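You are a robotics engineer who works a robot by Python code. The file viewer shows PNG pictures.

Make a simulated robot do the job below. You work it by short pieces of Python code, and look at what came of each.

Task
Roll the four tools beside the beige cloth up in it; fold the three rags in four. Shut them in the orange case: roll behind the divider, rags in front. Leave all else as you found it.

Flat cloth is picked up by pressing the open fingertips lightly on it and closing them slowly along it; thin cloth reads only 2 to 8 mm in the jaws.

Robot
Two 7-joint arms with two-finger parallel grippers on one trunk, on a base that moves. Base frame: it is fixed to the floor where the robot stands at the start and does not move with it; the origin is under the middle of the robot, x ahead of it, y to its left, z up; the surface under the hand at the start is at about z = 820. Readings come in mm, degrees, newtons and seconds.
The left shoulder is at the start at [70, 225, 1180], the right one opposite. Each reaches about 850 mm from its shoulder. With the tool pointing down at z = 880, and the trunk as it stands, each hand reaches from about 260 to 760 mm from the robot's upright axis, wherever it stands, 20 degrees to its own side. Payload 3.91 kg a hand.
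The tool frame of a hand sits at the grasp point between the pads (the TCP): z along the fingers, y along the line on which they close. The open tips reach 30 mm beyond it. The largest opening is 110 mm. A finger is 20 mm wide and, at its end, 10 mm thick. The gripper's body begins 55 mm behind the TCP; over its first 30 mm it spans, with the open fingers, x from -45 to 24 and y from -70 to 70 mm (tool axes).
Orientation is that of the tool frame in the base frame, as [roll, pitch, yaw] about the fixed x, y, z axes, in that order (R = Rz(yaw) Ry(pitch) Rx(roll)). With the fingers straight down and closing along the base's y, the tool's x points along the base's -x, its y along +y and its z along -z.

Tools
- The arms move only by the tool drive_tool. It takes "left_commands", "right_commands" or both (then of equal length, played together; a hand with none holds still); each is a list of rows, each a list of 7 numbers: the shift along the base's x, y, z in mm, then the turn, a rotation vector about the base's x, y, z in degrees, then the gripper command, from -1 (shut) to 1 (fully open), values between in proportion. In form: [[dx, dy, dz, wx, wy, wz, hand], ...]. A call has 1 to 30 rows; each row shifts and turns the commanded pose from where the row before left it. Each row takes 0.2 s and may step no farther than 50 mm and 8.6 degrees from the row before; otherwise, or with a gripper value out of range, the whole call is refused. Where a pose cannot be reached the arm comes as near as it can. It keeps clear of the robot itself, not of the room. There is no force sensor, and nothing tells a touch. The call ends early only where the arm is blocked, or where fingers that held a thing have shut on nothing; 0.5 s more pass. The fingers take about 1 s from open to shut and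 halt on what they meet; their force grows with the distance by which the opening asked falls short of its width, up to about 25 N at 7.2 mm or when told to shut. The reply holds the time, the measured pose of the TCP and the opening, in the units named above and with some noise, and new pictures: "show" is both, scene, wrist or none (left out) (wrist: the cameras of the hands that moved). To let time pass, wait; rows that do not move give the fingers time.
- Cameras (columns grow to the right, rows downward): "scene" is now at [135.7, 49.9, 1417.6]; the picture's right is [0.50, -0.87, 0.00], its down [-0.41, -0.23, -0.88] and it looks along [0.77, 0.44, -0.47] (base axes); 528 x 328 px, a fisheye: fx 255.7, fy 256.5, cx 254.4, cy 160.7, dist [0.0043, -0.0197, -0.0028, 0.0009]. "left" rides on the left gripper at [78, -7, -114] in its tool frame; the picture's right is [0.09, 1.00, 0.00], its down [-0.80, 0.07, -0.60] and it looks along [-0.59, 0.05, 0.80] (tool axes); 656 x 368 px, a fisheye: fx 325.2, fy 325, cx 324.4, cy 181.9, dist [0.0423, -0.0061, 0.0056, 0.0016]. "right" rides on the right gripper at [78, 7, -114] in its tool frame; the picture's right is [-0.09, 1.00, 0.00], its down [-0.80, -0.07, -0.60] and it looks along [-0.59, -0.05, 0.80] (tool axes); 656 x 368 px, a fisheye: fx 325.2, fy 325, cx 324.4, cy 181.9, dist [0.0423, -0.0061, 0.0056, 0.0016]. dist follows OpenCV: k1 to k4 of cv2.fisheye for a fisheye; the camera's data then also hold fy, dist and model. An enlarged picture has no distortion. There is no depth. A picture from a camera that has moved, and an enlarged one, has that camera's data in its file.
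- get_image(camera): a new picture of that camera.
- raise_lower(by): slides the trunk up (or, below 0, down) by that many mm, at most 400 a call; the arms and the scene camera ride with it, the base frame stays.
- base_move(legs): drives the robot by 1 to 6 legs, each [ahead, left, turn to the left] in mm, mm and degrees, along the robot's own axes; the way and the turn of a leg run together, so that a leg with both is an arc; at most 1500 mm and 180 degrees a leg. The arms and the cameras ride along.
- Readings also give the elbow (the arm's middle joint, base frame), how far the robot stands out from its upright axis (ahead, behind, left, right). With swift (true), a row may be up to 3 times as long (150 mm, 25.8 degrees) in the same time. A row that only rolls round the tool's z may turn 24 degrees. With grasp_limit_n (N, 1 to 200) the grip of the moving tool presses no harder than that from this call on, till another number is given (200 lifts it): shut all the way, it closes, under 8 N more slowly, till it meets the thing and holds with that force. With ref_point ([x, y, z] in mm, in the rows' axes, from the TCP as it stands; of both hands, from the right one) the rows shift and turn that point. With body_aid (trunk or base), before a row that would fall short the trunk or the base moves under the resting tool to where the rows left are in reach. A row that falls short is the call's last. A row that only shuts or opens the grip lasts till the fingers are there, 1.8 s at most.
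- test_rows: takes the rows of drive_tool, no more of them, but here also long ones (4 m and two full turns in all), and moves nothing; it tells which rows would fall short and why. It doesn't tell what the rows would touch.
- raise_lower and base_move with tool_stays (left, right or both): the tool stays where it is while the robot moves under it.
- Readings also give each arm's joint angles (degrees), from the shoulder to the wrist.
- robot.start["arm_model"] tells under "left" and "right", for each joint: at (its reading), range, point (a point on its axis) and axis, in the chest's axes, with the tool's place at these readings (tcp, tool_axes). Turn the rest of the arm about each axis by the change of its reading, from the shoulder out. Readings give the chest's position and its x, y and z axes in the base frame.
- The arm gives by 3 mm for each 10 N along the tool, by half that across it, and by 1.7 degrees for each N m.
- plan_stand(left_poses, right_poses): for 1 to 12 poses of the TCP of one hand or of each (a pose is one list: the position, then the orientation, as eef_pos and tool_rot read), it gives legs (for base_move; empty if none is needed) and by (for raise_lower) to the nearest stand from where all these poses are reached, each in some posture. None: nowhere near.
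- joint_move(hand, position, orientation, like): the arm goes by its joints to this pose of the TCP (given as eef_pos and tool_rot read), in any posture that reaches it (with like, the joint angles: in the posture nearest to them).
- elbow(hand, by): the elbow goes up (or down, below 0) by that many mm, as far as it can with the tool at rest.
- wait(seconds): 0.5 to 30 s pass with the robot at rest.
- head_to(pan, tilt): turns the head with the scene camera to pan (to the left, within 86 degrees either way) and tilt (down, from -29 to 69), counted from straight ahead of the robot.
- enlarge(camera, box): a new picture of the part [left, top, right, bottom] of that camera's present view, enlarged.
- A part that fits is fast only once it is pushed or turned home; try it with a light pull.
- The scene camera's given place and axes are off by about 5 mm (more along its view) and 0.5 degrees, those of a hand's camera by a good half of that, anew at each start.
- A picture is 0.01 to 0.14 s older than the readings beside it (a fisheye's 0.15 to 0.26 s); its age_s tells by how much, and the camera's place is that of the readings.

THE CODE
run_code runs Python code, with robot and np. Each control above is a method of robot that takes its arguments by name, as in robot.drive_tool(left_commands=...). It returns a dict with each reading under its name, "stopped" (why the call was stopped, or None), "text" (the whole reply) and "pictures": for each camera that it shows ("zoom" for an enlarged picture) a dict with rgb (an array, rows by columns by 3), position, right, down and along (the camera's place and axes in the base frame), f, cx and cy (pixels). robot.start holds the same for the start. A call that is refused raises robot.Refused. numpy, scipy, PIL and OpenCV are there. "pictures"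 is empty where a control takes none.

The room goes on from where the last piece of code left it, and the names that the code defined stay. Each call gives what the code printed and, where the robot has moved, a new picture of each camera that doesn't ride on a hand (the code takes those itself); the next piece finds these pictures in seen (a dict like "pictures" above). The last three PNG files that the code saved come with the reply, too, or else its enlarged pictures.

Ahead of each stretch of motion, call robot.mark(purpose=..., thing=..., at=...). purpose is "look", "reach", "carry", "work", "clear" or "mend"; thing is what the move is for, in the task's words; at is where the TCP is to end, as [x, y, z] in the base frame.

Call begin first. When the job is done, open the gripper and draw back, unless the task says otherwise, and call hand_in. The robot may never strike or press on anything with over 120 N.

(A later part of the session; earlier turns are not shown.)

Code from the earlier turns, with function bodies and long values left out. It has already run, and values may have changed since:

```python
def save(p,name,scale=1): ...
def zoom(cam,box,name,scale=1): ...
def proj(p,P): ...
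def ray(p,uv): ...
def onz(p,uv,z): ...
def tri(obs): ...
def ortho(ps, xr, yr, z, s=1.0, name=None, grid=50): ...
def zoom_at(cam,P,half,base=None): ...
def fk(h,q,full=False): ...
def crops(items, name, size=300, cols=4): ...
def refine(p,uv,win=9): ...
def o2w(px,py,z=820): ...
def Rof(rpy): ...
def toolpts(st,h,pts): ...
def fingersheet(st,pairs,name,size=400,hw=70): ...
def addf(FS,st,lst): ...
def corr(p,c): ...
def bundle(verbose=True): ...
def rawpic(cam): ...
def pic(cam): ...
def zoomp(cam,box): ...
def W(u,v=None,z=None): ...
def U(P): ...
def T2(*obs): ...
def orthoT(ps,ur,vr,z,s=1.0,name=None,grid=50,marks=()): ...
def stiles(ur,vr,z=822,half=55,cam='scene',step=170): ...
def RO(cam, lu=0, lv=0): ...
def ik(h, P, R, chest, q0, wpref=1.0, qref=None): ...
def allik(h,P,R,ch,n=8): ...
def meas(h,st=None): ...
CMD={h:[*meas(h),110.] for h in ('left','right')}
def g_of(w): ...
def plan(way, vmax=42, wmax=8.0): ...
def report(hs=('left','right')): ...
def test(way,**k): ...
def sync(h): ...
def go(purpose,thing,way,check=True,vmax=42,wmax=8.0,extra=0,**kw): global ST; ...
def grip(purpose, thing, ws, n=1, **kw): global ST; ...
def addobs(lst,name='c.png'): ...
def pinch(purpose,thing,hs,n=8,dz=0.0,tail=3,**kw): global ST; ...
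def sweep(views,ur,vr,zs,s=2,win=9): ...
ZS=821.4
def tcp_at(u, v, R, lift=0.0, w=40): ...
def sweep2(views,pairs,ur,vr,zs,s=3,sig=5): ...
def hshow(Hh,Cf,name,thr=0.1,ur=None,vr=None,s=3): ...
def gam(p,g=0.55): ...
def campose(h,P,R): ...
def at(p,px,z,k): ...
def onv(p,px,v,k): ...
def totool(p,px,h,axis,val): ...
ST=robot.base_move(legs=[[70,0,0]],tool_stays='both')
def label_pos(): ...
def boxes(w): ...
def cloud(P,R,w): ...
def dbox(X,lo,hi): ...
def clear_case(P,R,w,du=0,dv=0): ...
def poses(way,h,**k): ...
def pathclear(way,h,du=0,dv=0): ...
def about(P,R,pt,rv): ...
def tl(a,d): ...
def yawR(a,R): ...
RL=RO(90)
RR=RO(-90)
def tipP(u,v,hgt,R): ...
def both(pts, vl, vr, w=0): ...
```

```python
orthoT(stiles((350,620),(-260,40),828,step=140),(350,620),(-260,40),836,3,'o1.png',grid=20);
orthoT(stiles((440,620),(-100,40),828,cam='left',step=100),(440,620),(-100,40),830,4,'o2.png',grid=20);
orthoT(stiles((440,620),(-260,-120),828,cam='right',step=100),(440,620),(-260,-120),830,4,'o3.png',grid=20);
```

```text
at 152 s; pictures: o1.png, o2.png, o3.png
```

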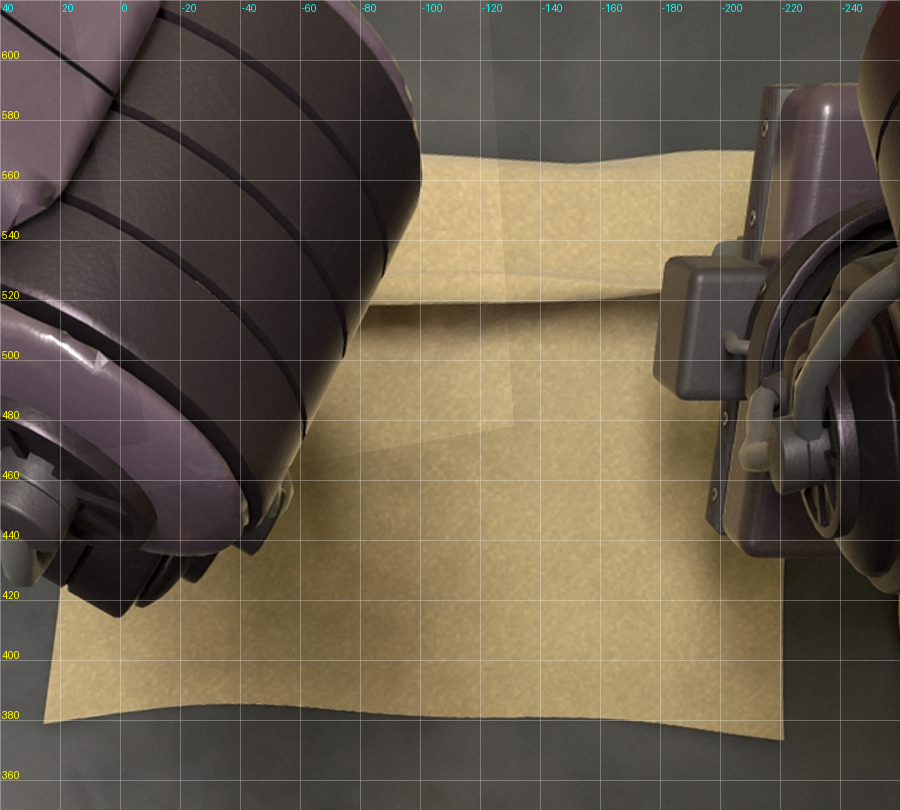

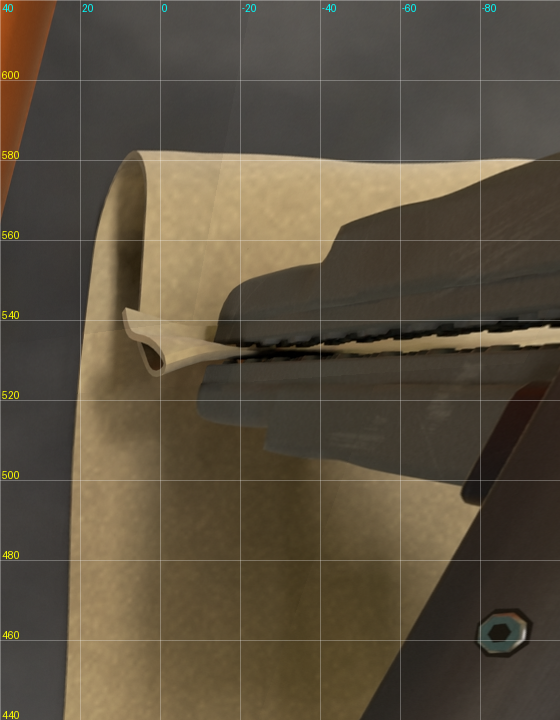

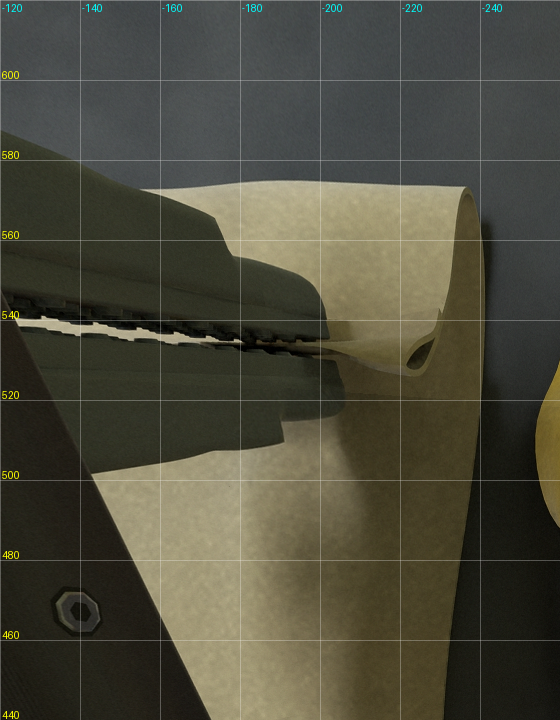

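```python
go('work','beige cloth',both([(513,18,32,7)],-12,-202))
grip('clear','beige cloth',{'left':26,'right':26})
save(pic('left'),'l.png',1.3); save(pic('right'),'r.png',1.3)
way={'left':[(tipP(492,-11,55,RO(90,26)),RO(90,26),30,20),((415,-5,895),RL,42)],'right':[(tipP(492,-201,55,RO(-90,26)),RO(-90,26),30,20),((412,-195,895),RR,42)]}
test(way)
```

```text
2 rows: every row is in reach
left: at [496.8 -11.9 865. ] err [-0.3  0.1  0.2] roterr [ 0.1 -0.  -0.1] width 2.3 q [106, 9, -122, 132, -74, -34, 122] elbow [ 493.  183. 1253.]
right: at [ 497.3 -202.9  865.8] err [ 0.2 -0.9  1. ] roterr [0.2 0.2 0.2] width 2.3 q [106, 30, -126, 139, -70, -42, 106] elbow [ 464. -432. 1240.]
t 153.0 chest z 1178.8 stopped: None
left: at [496.8 -11.1 864.9] err [-0.3  0.9  0.1] roterr [ 0.1 -0.  -0.1] width 26.2 q [106, 9, -122, 132, -74, -34, 122] elbow [ 493.  184. 1253.]
right: at [ 496.9 -202.7  866. ] err [-0.2 -0.7  1.2] roterr [ 0.3 -0.2  0.2] width 26.2 q [106, 30, -126, 140, -70, -43, 106] elbow [ 465. -432. 1239.]
t 153.8 chest z 1178.8 stopped: None
6 rows: every row is in reach
at 154 s; pictures: scene, l.png, r.png
```

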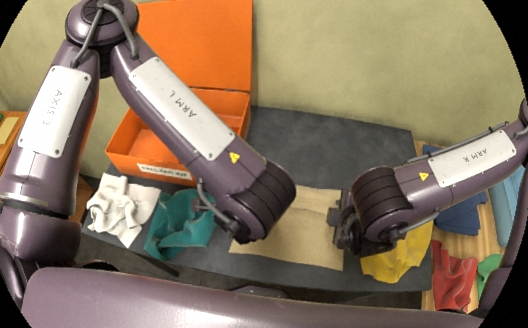

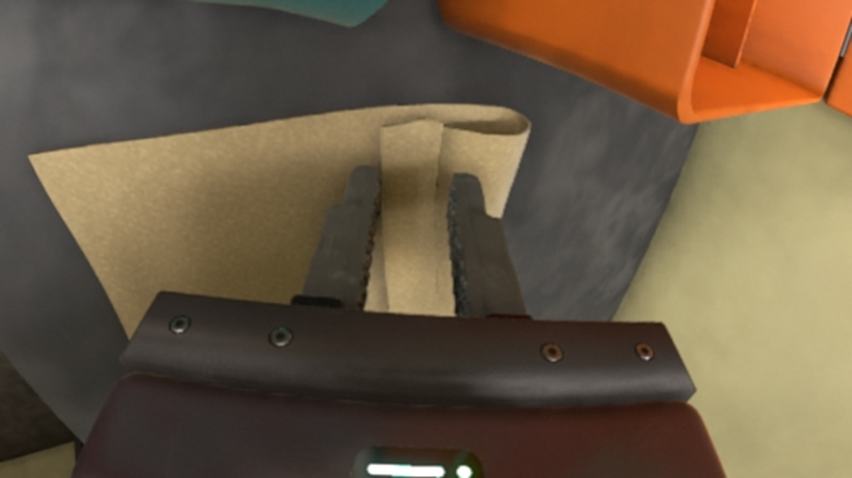

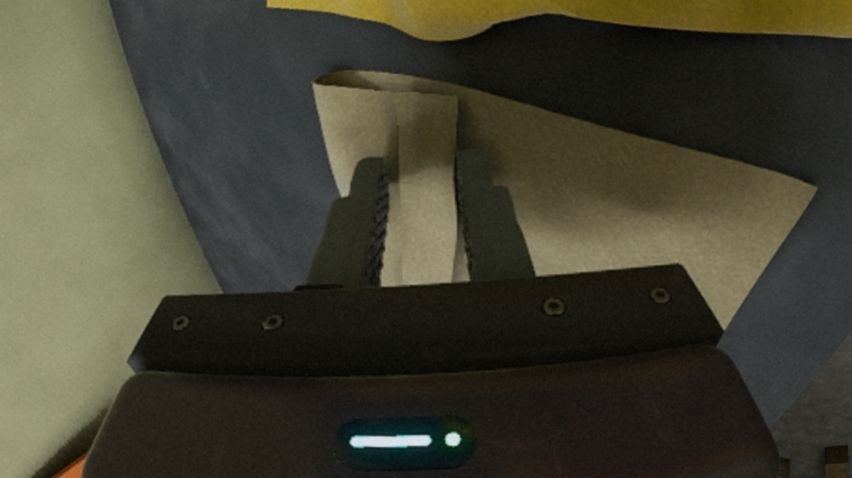

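```python
go('reach','beige cloth',way)
save(zoom_at('scene',W(490,-106,830),70),'z1.png',1.8)
orthoT(stiles((350,620),(-100,40),828,cam='left',step=130),(350,620),(-100,40),821,3.5,'o2.png',grid=20);
orthoT(stiles((350,620),(-260,-120),828,cam='right',step=130),(350,620),(-260,-120),821,3.5,'o3.png',grid=20);
```

```text
6 rows: every row is in reach
left: at [414.8  -4.8 895.2] err [-0.2  0.2  0.2] roterr [0.1 0.  0.1] width 42.2 q [111, 22, -113, 136, -66, 4, 110] elbow [ 471.  250. 1276.]
right: at [ 412.7 -195.   896.4] err [0.7 0.  1.4] roterr [0.1 0.3 0.1] width 42.2 q [111, 37, -115, 142, -70, 1, 102] elbow [ 441. -461. 1260.]
t 155.6 chest z 1179.1 stopped: None
at 156 s; pictures: scene, z1.png, o2.png, o3.png
```

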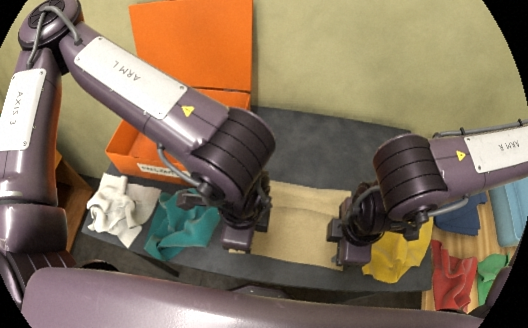

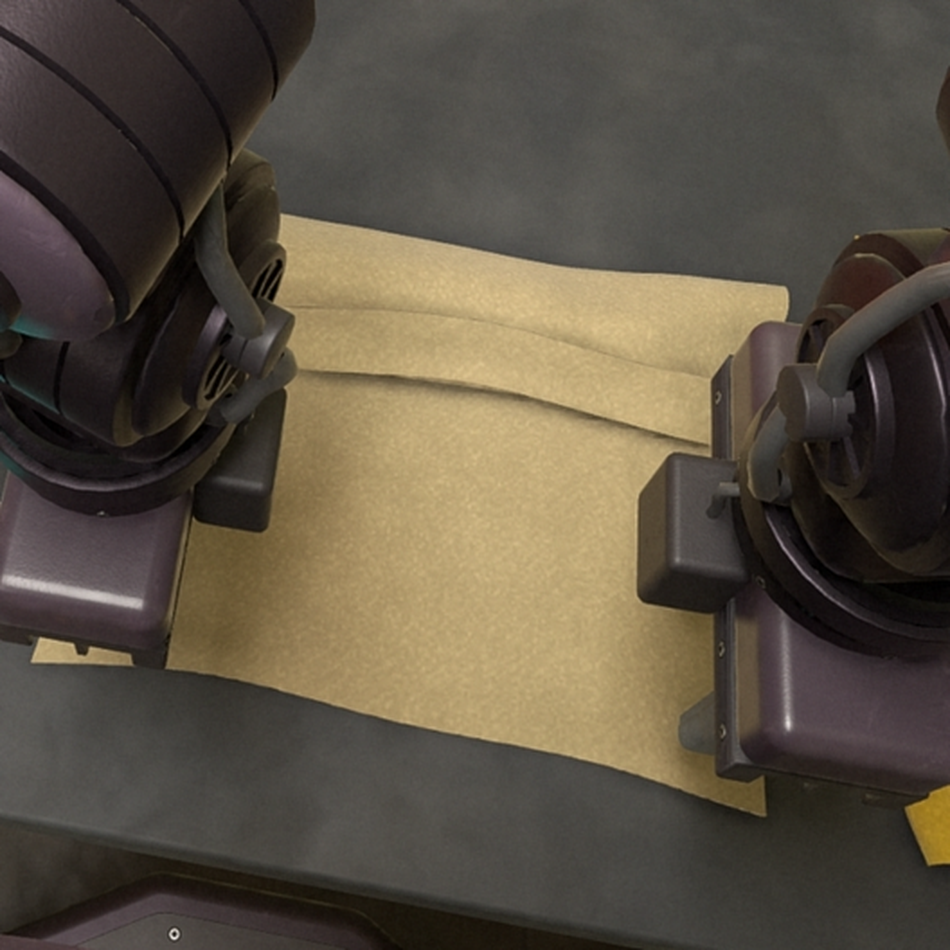

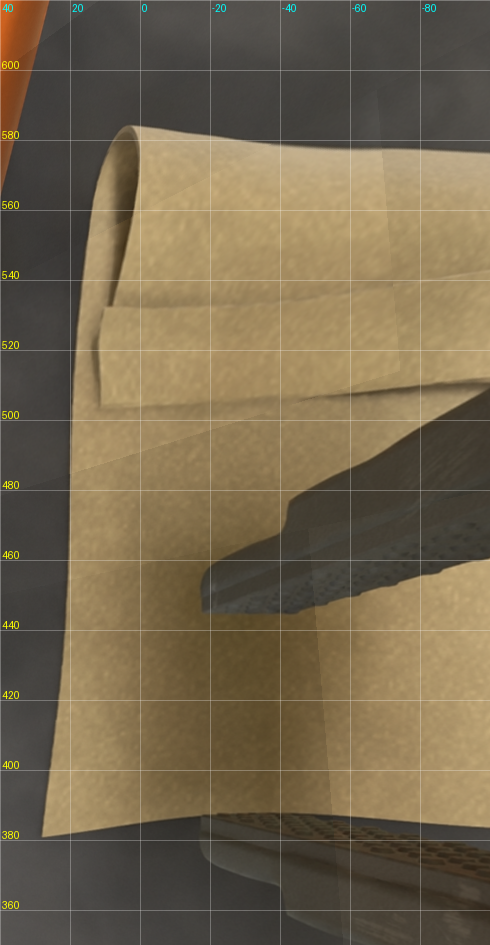

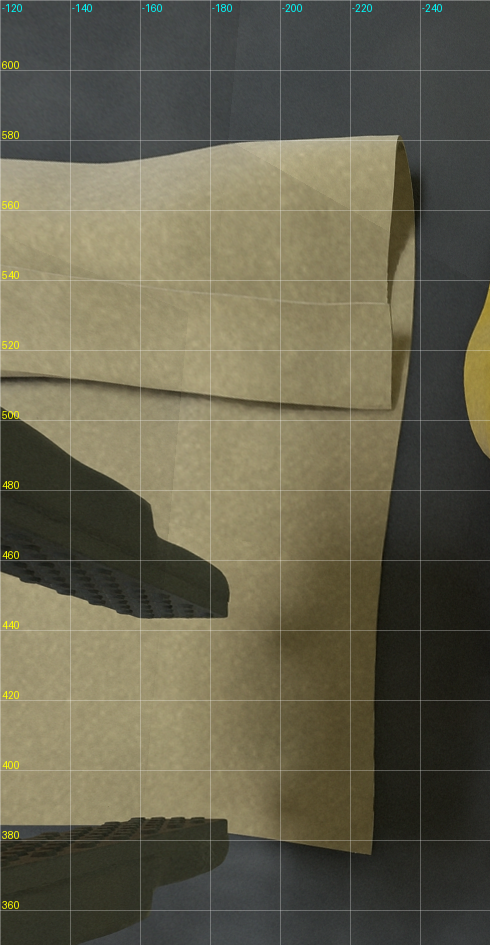

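```python
s2=np.sqrt(.5)
cl=np.array([381,27])+26*np.array([s2,-s2]); cr=np.array([376.5,-226])+26*np.array([s2,s2])
way={'left':[((*cl,868),RO(135),40),((*cl,856),RO(135),40,12),((*cl,850),RO(135),40,6)],'right':[((*cr,868),RO(-135),40),((*cr,856),RO(-135),40,12),((*cr,848.8),RO(-135),40,6)]}
print(cl,cr); test(way)
```

```text
[399.38477631   8.61522369] [ 394.88477631 -207.61522369]
8 rows: every row is in reach
at 156 s; pictures: scene
```

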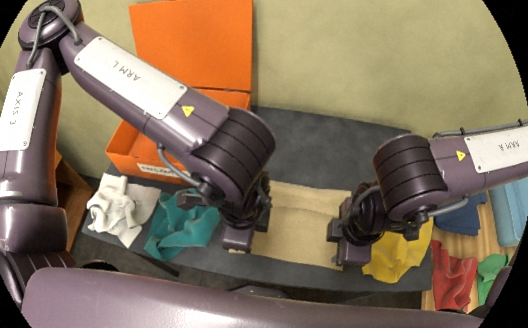

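```python
go('reach','beige cloth',way)
save(pic('left'),'l0.png',1.3)
pinch('reach','beige cloth',['left','right'],n=9,dz=0.4)
save(pic('left'),'l.png',1.3); save(pic('right'),'r.png',1.3)
```

```text
8 rows: every row is in reach
left: at [399.5   9.  851.7] err [0.1 0.4 1.7] roterr [ 0.1 -0.2  0.2] width 39.1 q [103, 23, -117, 136, -66, -7, 154] elbow [ 481.  255. 1235.]
right: at [ 395.3 -207.8  851.4] err [ 0.4 -0.2  2.6] roterr [-0.  -0.1 -0.2] width 39.1 q [102, 38, -119, 142, -69, -11, 144] elbow [ 447. -468. 1221.]
t 157.5 chest z 1179.9 stopped: None
left: at [399.6   7.4 851.8] err [ 0.2 -1.2  1.4] roterr [-0.3 -0.1  0.2] width 2.7 q [103, 23, -117, 136, -66, -7, 154] elbow [ 481.  255. 1234.]
right: at [ 395.6 -206.4  851.5] err [0.7 1.3 2.3] roterr [ 0.1 -0.1  0.1] width 2.3 q [102, 38, -119, 142, -69, -11, 144] elbow [ 447. -468. 1221.]
t 162.1 chest z 1179.6 stopped: None
at 162 s; pictures: scene, l0.png, l.png, r.png
```

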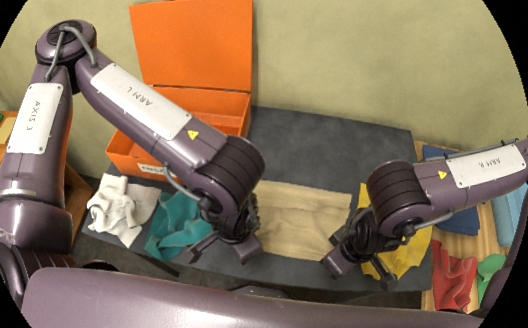

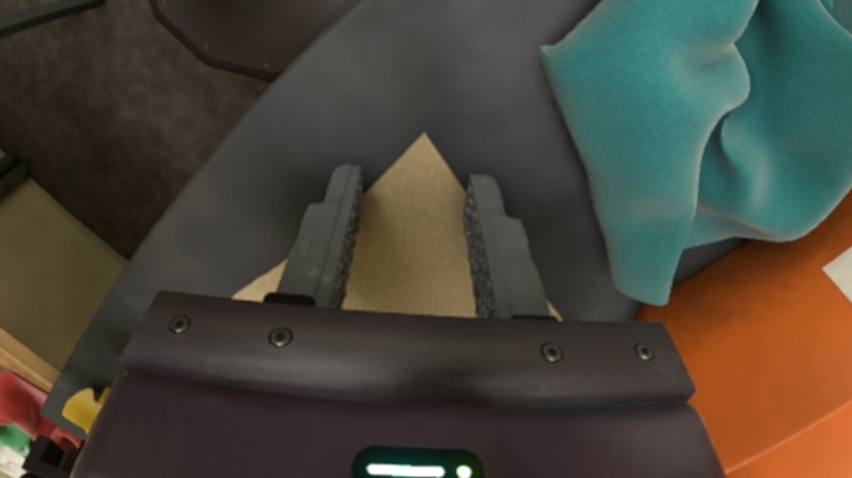

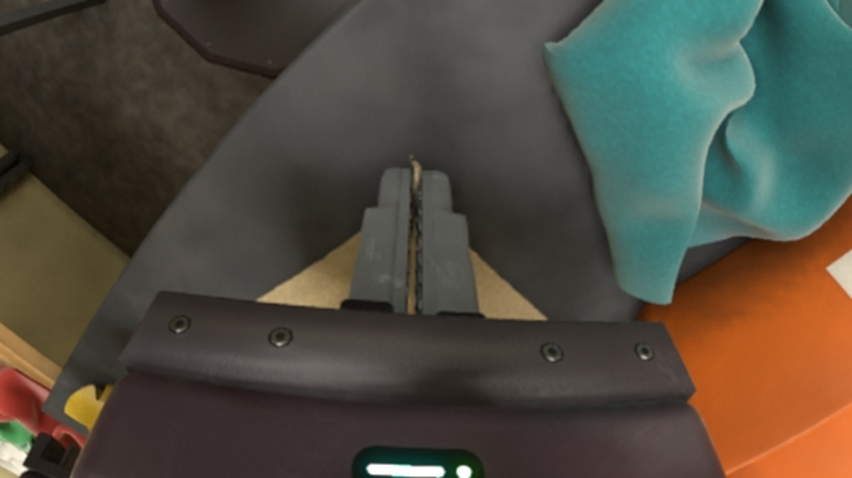

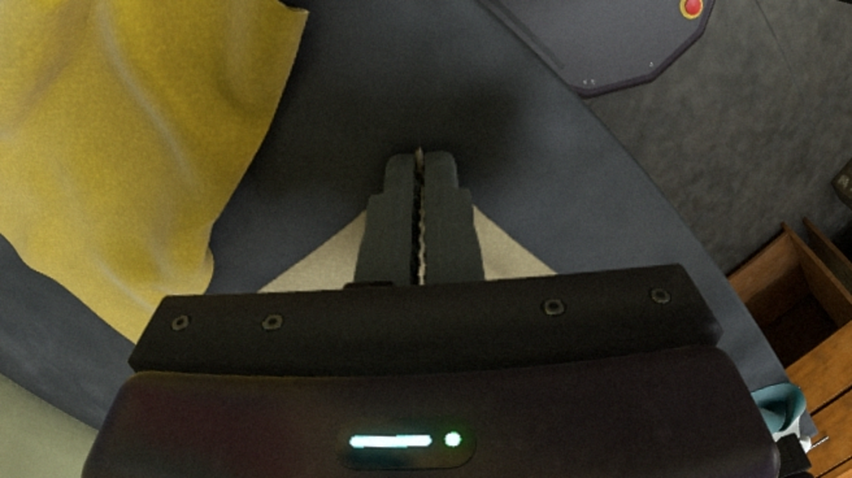

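```python
def both2(pts,w=0):
    # (u, v left, v right, height, yaw of left camera, lean, speed)
    return {'left':[(tipP(u,vl,z,RO(c,a)),RO(c,a),w,s) for u,vl,vr,z,c,a,s in pts],'right':[(tipP(u,vr,z,RO(-c,a)),RO(-c,a),w,s) for u,vl,vr,z,c,a,s in pts]}
way=both2([(404,3,-203,18,133,0,9),(440,0,-204,62,118,0,16),(500,-2,-206,85,95,-5,16),(560,-3,-209,66,68,-12,15)])
pathclear(way,'left',-2,-2)
go('work','beige cloth',way)
save(pic('left'),'l.png',1.3); save(pic('right'),'r.png',1.3)
save(zoom_at('scene',W(540,-106,850),70),'z1.png',1.8)
```

```text
{'front': 39.2, 'rear': 146.3, 'right': 36.2, 'left': 293.5, 'div': 103.3, 'floor': 75.9, 'lid': 138.7, 'wall': 169.7, 'table': 6.6}
15 rows: every row is in reach
left: at [565.6  -2.7 916.3] err [-0.6  0.3 -0.4] roterr [-0.2 -0.2 -0. ] width 2.7 q [114, 18, -121, 100, -66, 30, 57] elbow [ 472.  232. 1289.]
right: at [ 566.9 -209.4  917.3] err [ 0.7 -0.4  0.6] roterr [ 0.2 -0.2  0.1] width 2.3 q [116, 29, -124, 104, -69, 28, 48] elbow [ 451. -428. 1287.]
t 165.7 chest z 1178.7 stopped: None
at 166 s; pictures: scene, l.png, r.png, z1.png
```

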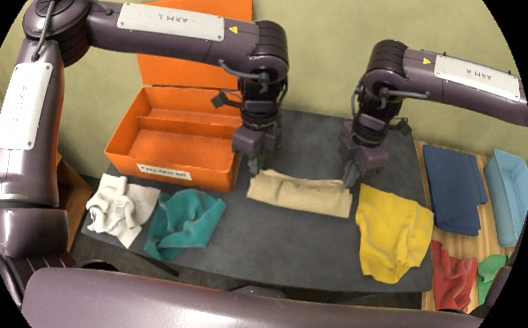

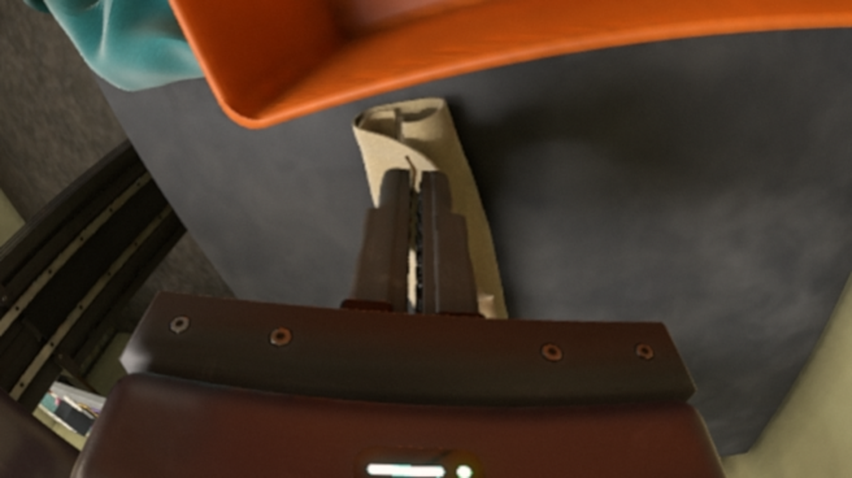

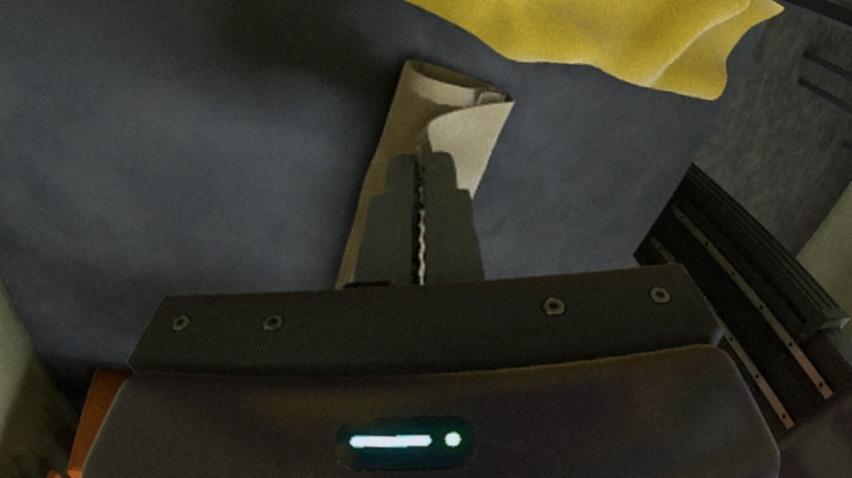

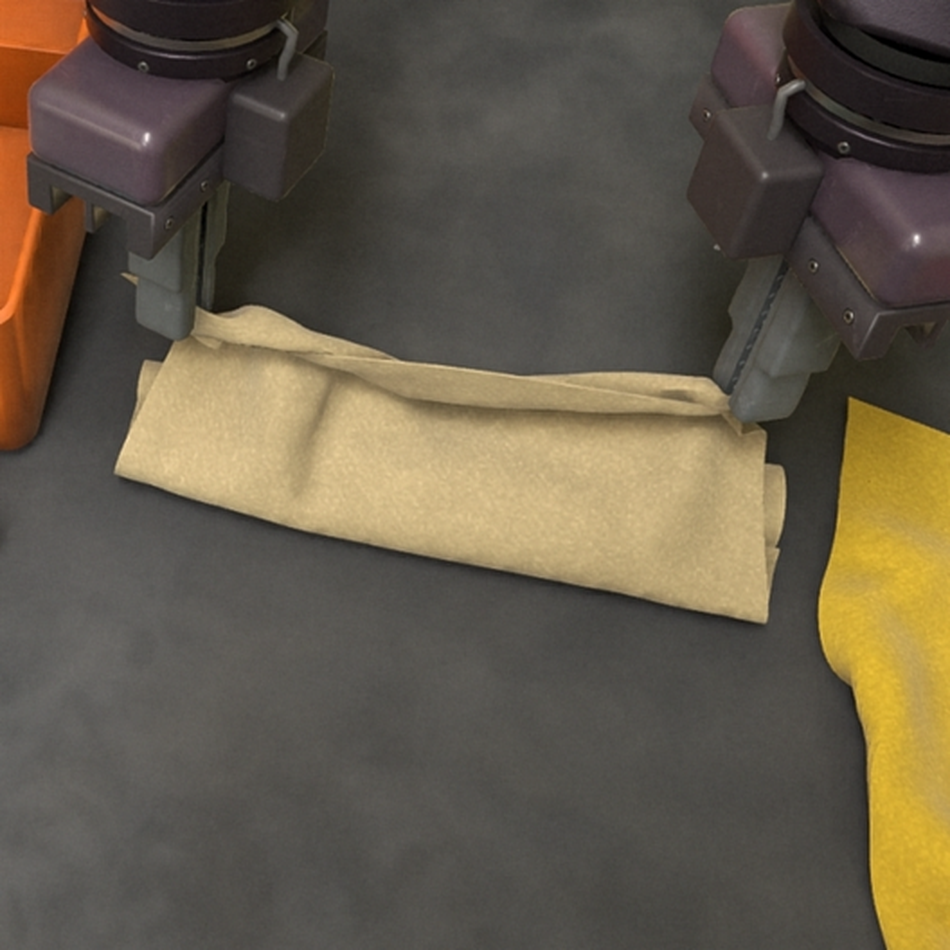

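```python
way=both2([(592,-5,-208,44,78,-30,12),(612,-7,-206,17,88,-45,9)])
pathclear(way,'left',-2,-2)
if not test(way):
    way=both2([(592,-5,-208,44,78,-22,12),(612,-7,-206,17,88,-32,9)])
go('work','beige cloth',way)
save(pic('left'),'l.png',1.3); save(pic('right'),'r.png',1.3)
save(zoom_at('scene',W(570,-106,840),66),'z1.png',1.8)
```

```text
{'front': 50.3, 'rear': 20.0, 'right': -1.9, 'left': 286.1, 'div': 33.9, 'floor': 47.8, 'lid': 15.7, 'wall': 25.6, 'table': 10.6}
9 rows: left hand would fall short: row 6, 7, 8, 9 (row 6: joint 3 at its end (1 is at the shoulder); short by 4.0 mm and 1.0 degrees; the last pose is in reach with the trunk moved by 100.0 mm; with body_aid the robot looks for a place from which the rows are in reach)
right hand would fall short: row 7, 8, 9 (row 7: joint 3, 5 at its end (1 is at the shoulder); short by 10.0 mm and 4.0 degrees; the last pose is in reach with the trunk moved by 150.0 mm; with body_aid the robot looks for a place from which the rows are in reach)
8 rows: every row is in reach
left: at [628.2  -6.7 862.9] err [ 0.3  0.3 -0.9] roterr [ 0.2 -0.2  0.2] width 2.7 q [100, -8, -142, 53, -74, 66, 47] elbow [ 496.  103. 1217.]
right: at [ 628.2 -206.6  863.3] err [ 0.3 -0.6 -0.5] roterr [ 0.2 -0.1 -0.1] width 2.3 q [102, 3, -142, 60, -75, 61, 42] elbow [ 500. -298. 1228.]
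t 168.4 chest z 1179.1 stopped: None
at 168 s; pictures: scene, l.png, r.png, z1.png
```

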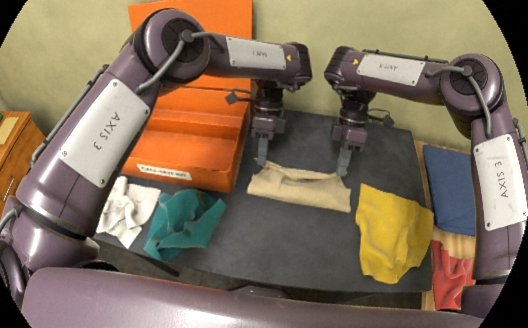

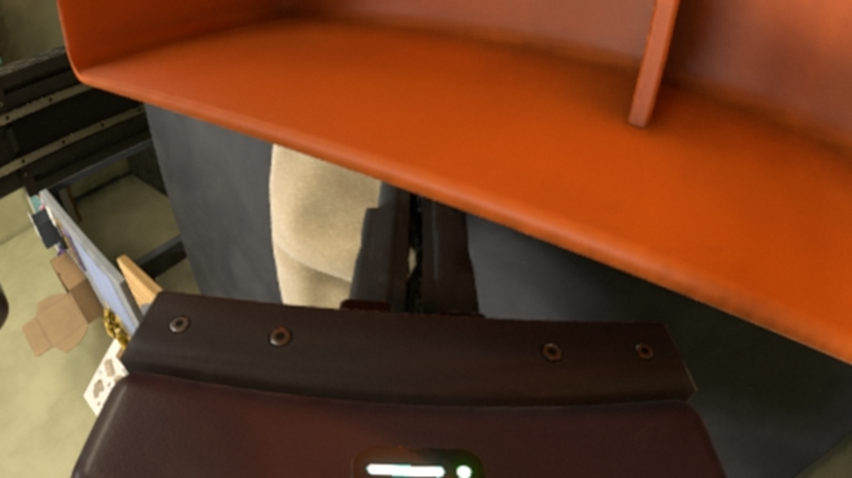

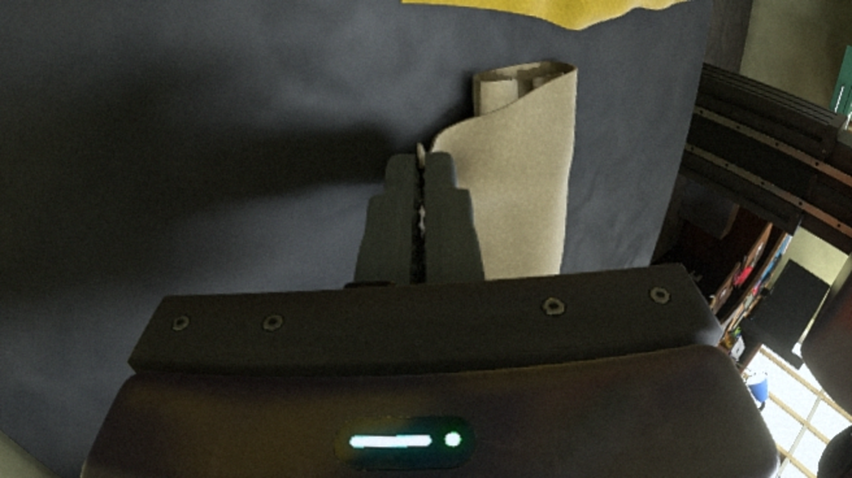

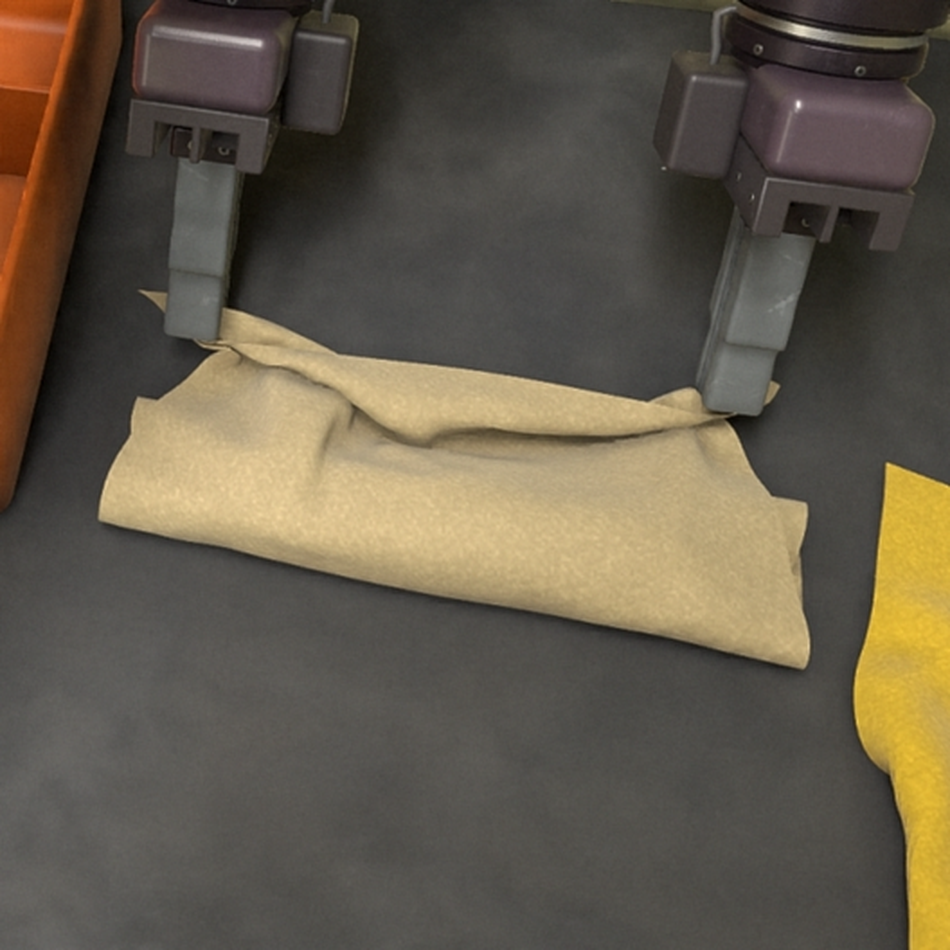

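```python
grip('clear','beige cloth',{'left':24,'right':24})
way={'left':[(tipP(622,-12,55,RO(88,-22)),RO(88,-22),26,20),((590,-60,950),RO(90,-8),70),((555,-100,940),RL,96)],
     'right':[(tipP(622,-208,55,RO(-88,-22)),RO(-88,-22),26,20),((630,-300,945),RO(-90,-8),36),((620,-370,960),RR,40)]}
pathclear(way,'left',-2,-2)
go('reach','roll',way)
orthoT(stiles((470,680),(-260,40),835,step=150),(470,680),(-260,40),835,3.5,'o1.png',grid=20);
orthoT(stiles((470,680),(-260,-20),835,cam='left',step=120),(470,680),(-260,40),835,3.5,'o2.png',grid=20);
save(pic('right'),'r.png',1.5)
```

```text
left: at [628.5  -6.8 863.4] err [ 0.6  0.2 -0.4] roterr [ 0.2 -0.1  0.2] width 23.6 q [100, -8, -143, 53, -74, 67, 47] elbow [ 496.  102. 1217.]
right: at [ 628.5 -206.9  863.7] err [ 0.6 -0.9 -0.1] roterr [ 0.2  0.  -0.1] width 23.9 q [102, 3, -142, 60, -75, 61, 41] elbow [ 500. -297. 1228.]
t 169.4 chest z 1179.1 stopped: None
{'front': 85.4, 'rear': 59.1, 'right': 32.4, 'left': 290.1, 'div': 45.5, 'floor': 52.1, 'lid': 36.6, 'wall': 69.2, 'table': 21.9}
7 rows: every row is in reach
left: at [ 554.4 -100.6  939.3] err [-0.6 -0.6 -0.7] roterr [0.1 0.3 0.2] width 95.8 q [114, 6, -112, 100, -67, 21, 93] elbow [ 480.  168. 1297.]
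right: at [ 619.5 -372.2  959.9] err [-0.5 -2.2 -0.1] roterr [0.1 0.1 0. ] width 39.9 q [130, 49, -136, 102, -71, 21, 47] elbow [ 371. -513. 1302.]
t 172.2 chest z 1179.2 stopped: None
at 172 s; pictures: scene, o1.png, o2.png, r.png
```

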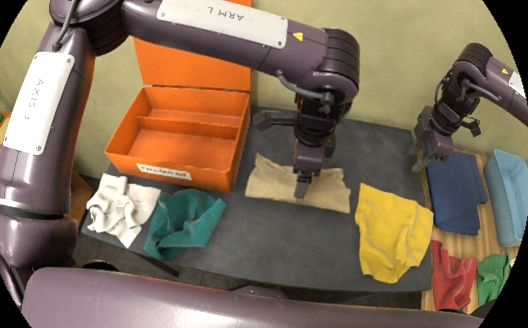

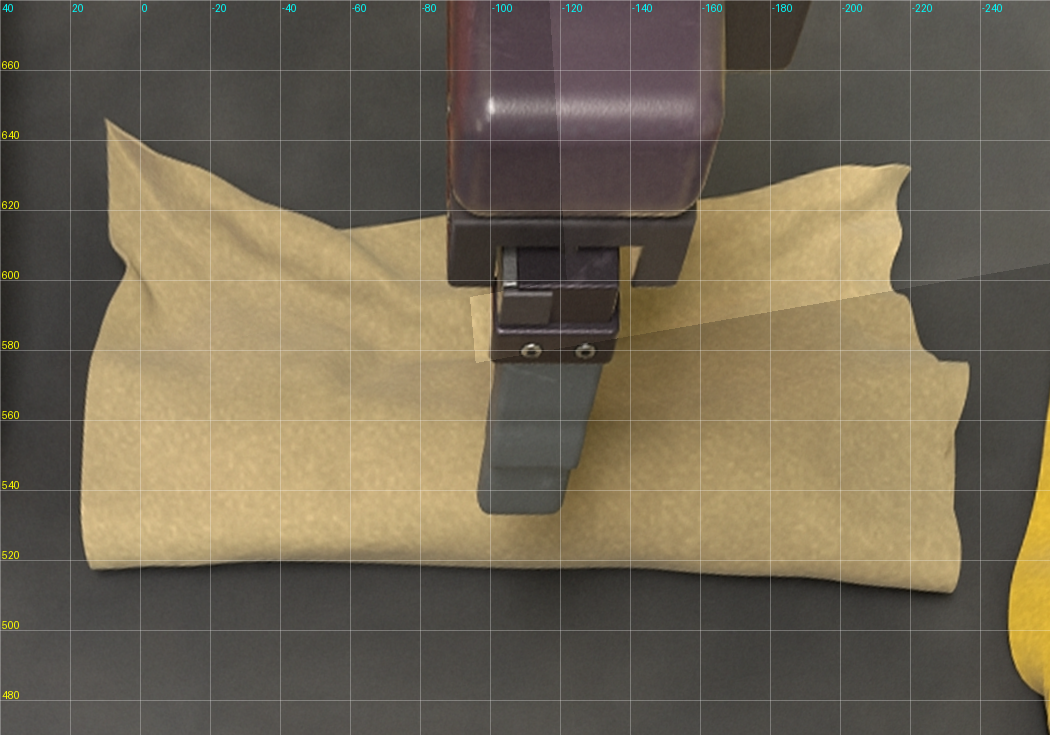

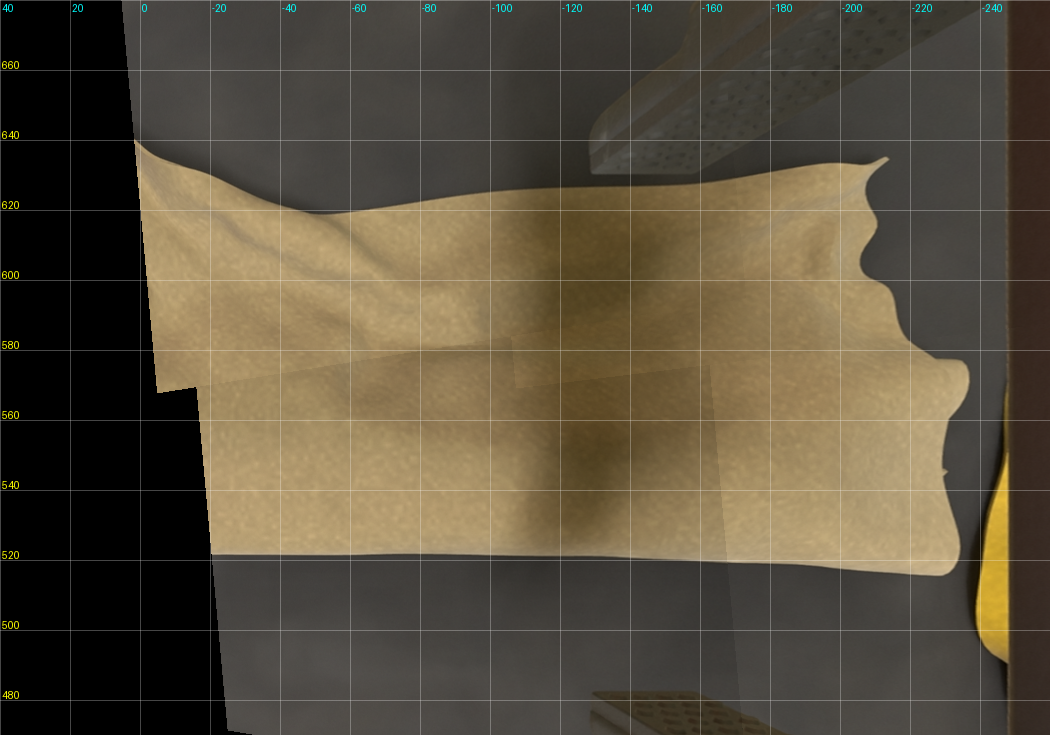

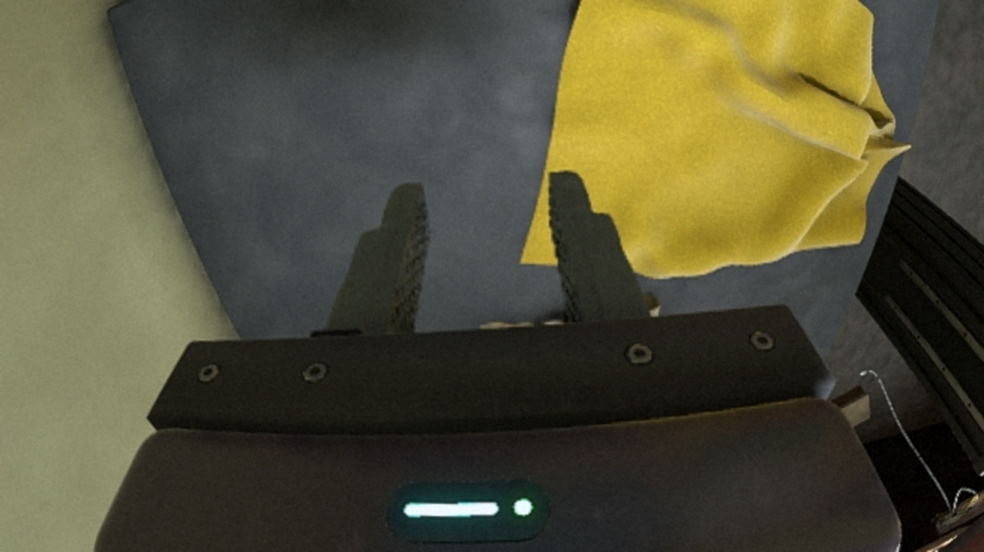

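```python
go('reach','roll',{'left':[((550,-105,880),RL,76,25),((550,-105,853.5),RL,74,12)]})
def close_to(purpose,thing,h,w1,n,**kw):
    global ST
    robot.mark(purpose=purpose,thing=thing,at=[round(float(x),1) for x in W(CMD[h][0])]); w0=CMD[h][2]
    ST=robot.drive_tool(**{h+'_commands':[[0,0,0.06 if i%2 else -0.06,0,0,0,g_of(w0+(w1-w0)*min(1,(i+1)/n))] for i in range(n+2)]},**kw)
    CMD[h][2]=w1; report([h])
close_to('reach','roll','left',42,6)
save(pic('left'),'l.png',1.5)
save(zoom_at('scene',W(560,-106,840),66),'z1.png',1.8)
```

```text
5 rows: every row is in reach
left: at [ 550.5 -104.8  852.9] err [ 0.5  0.2 -0.6] roterr [ 0.  -0.   0.2] width 75.6 q [105, 2, -118, 96, -61, 12, 93] elbow [ 495.  150. 1248.]
t 174.3 chest z 1178.7 stopped: None
left: at [ 550.1 -105.3  853.2] err [ 0.1 -0.3 -0.3] roterr [-0.1  0.2  0.2] width 41.0 q [105, 2, -118, 96, -61, 12, 93] elbow [ 495.  150. 1248.]
t 177.3 chest z 1178.7 stopped: None
at 177 s; pictures: scene, l.png, z1.png
```

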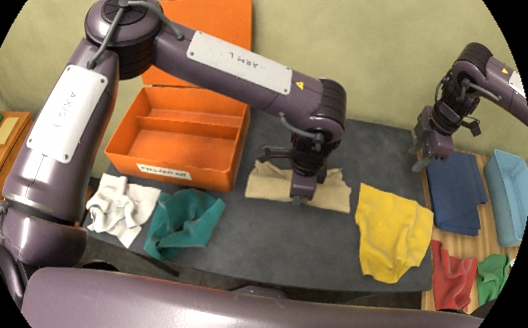

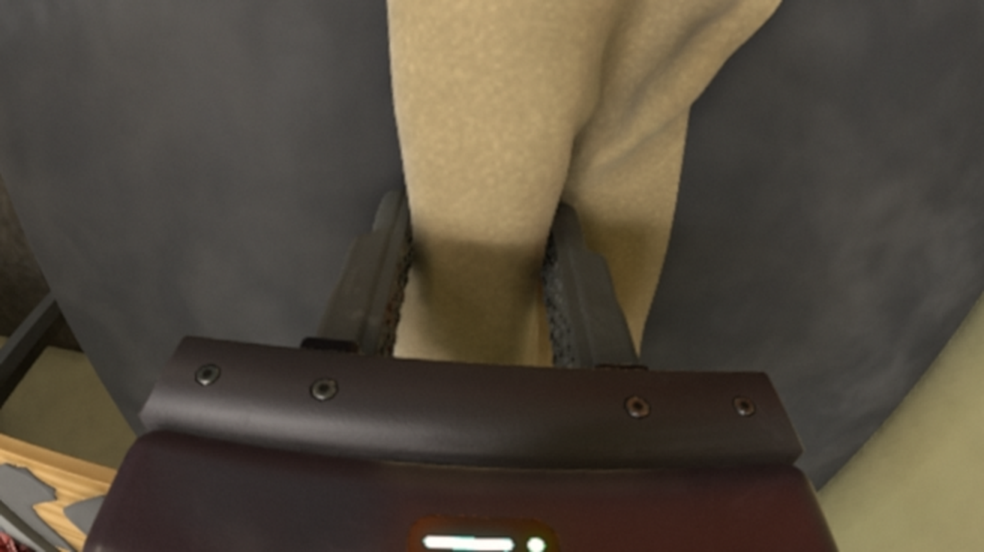

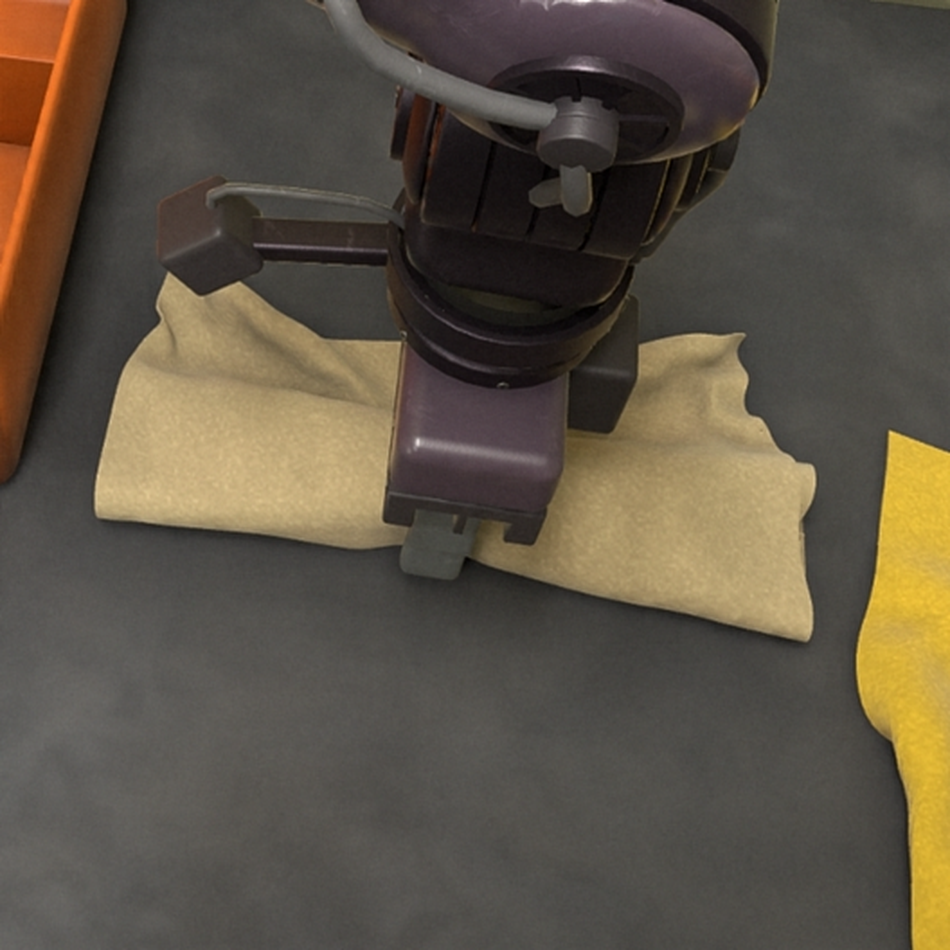

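```python
close_to('reach','roll','left',27,4,grasp_limit_n=12)
save(pic('left'),'l.png',1.5)
save(zoom_at('scene',W(560,-106,840),66),'z1.png',1.8)
```

```text
left: at [ 550.2 -105.7  853.3] err [ 0.2 -0.7 -0.2] roterr [0.2 0.1 0.2] width 29.6 q [105, 2, -118, 96, -61, 12, 93] elbow [ 495.  149. 1248.]
t 179.7 chest z 1178.7 stopped: None
at 180 s; pictures: scene, l.png, z1.png
```

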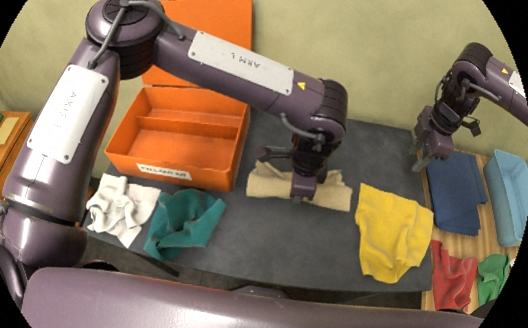

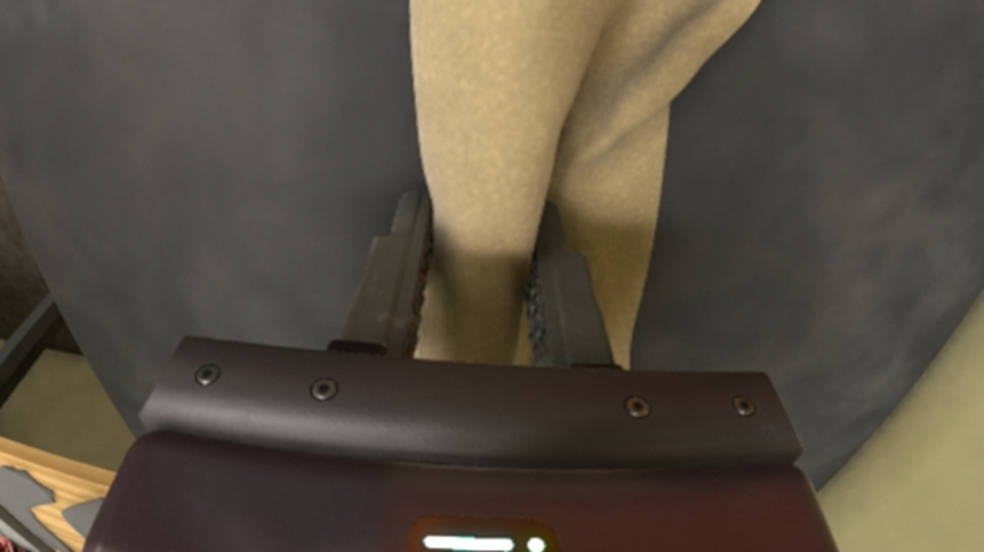

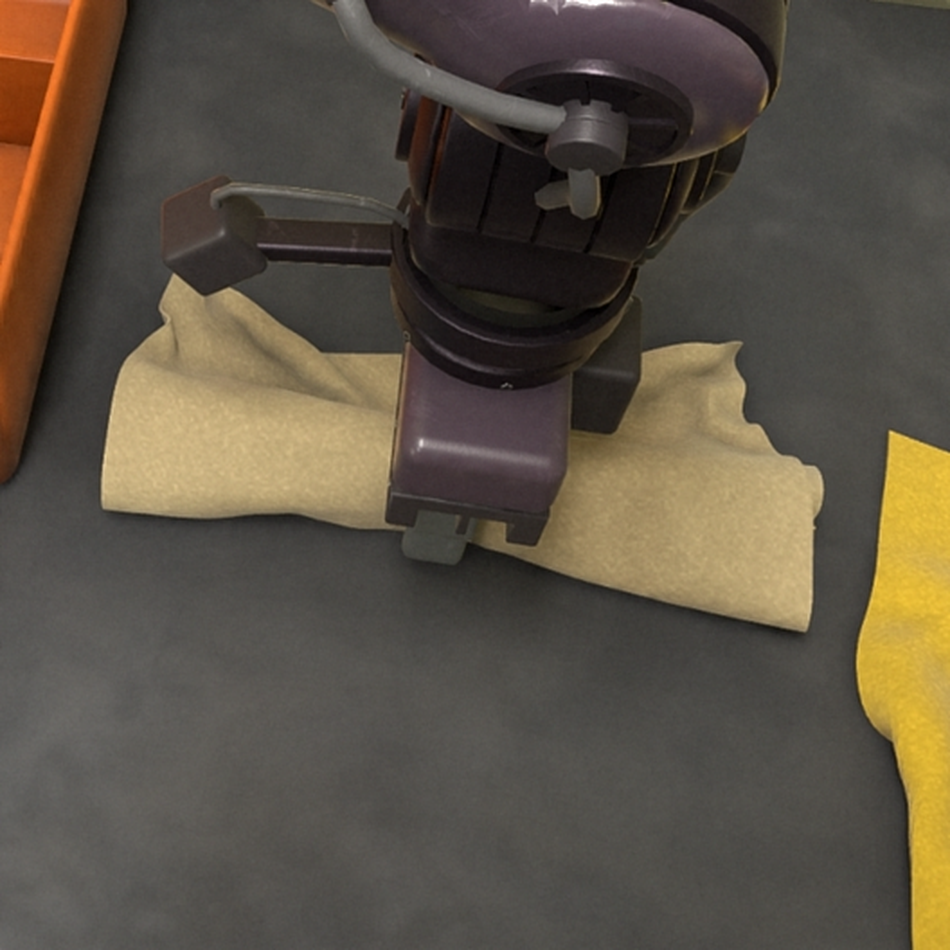

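```python
CMD['left'][2]=21
way={'left':[((552,-105,872),RL,21,8),((560,-100,960),RO(90,5),21,24),((585,-55,1018),RO(90,12),21,28),((635,205,1010),RO(90,15),21,36),((643,218,960),RO(90,15),21,25)]}
go('carry','roll',way)
save(pic('left'),'l.png',1.5)
save(zoom_at('scene',W(650,218,920),66),'z1.png',1.8)
```

```text
19 rows: every row is in reach
left: at [643.7 217.6 959.3] err [ 0.7 -0.4 -0.7] roterr [0.2 0.  0.2] width 29.3 q [125, 57, -127, 109, -68, 3, 50] elbow [ 355.  398. 1271.]
t 184.7 chest z 1179.7 stopped: None
at 185 s; pictures: scene, l.png, z1.png
```

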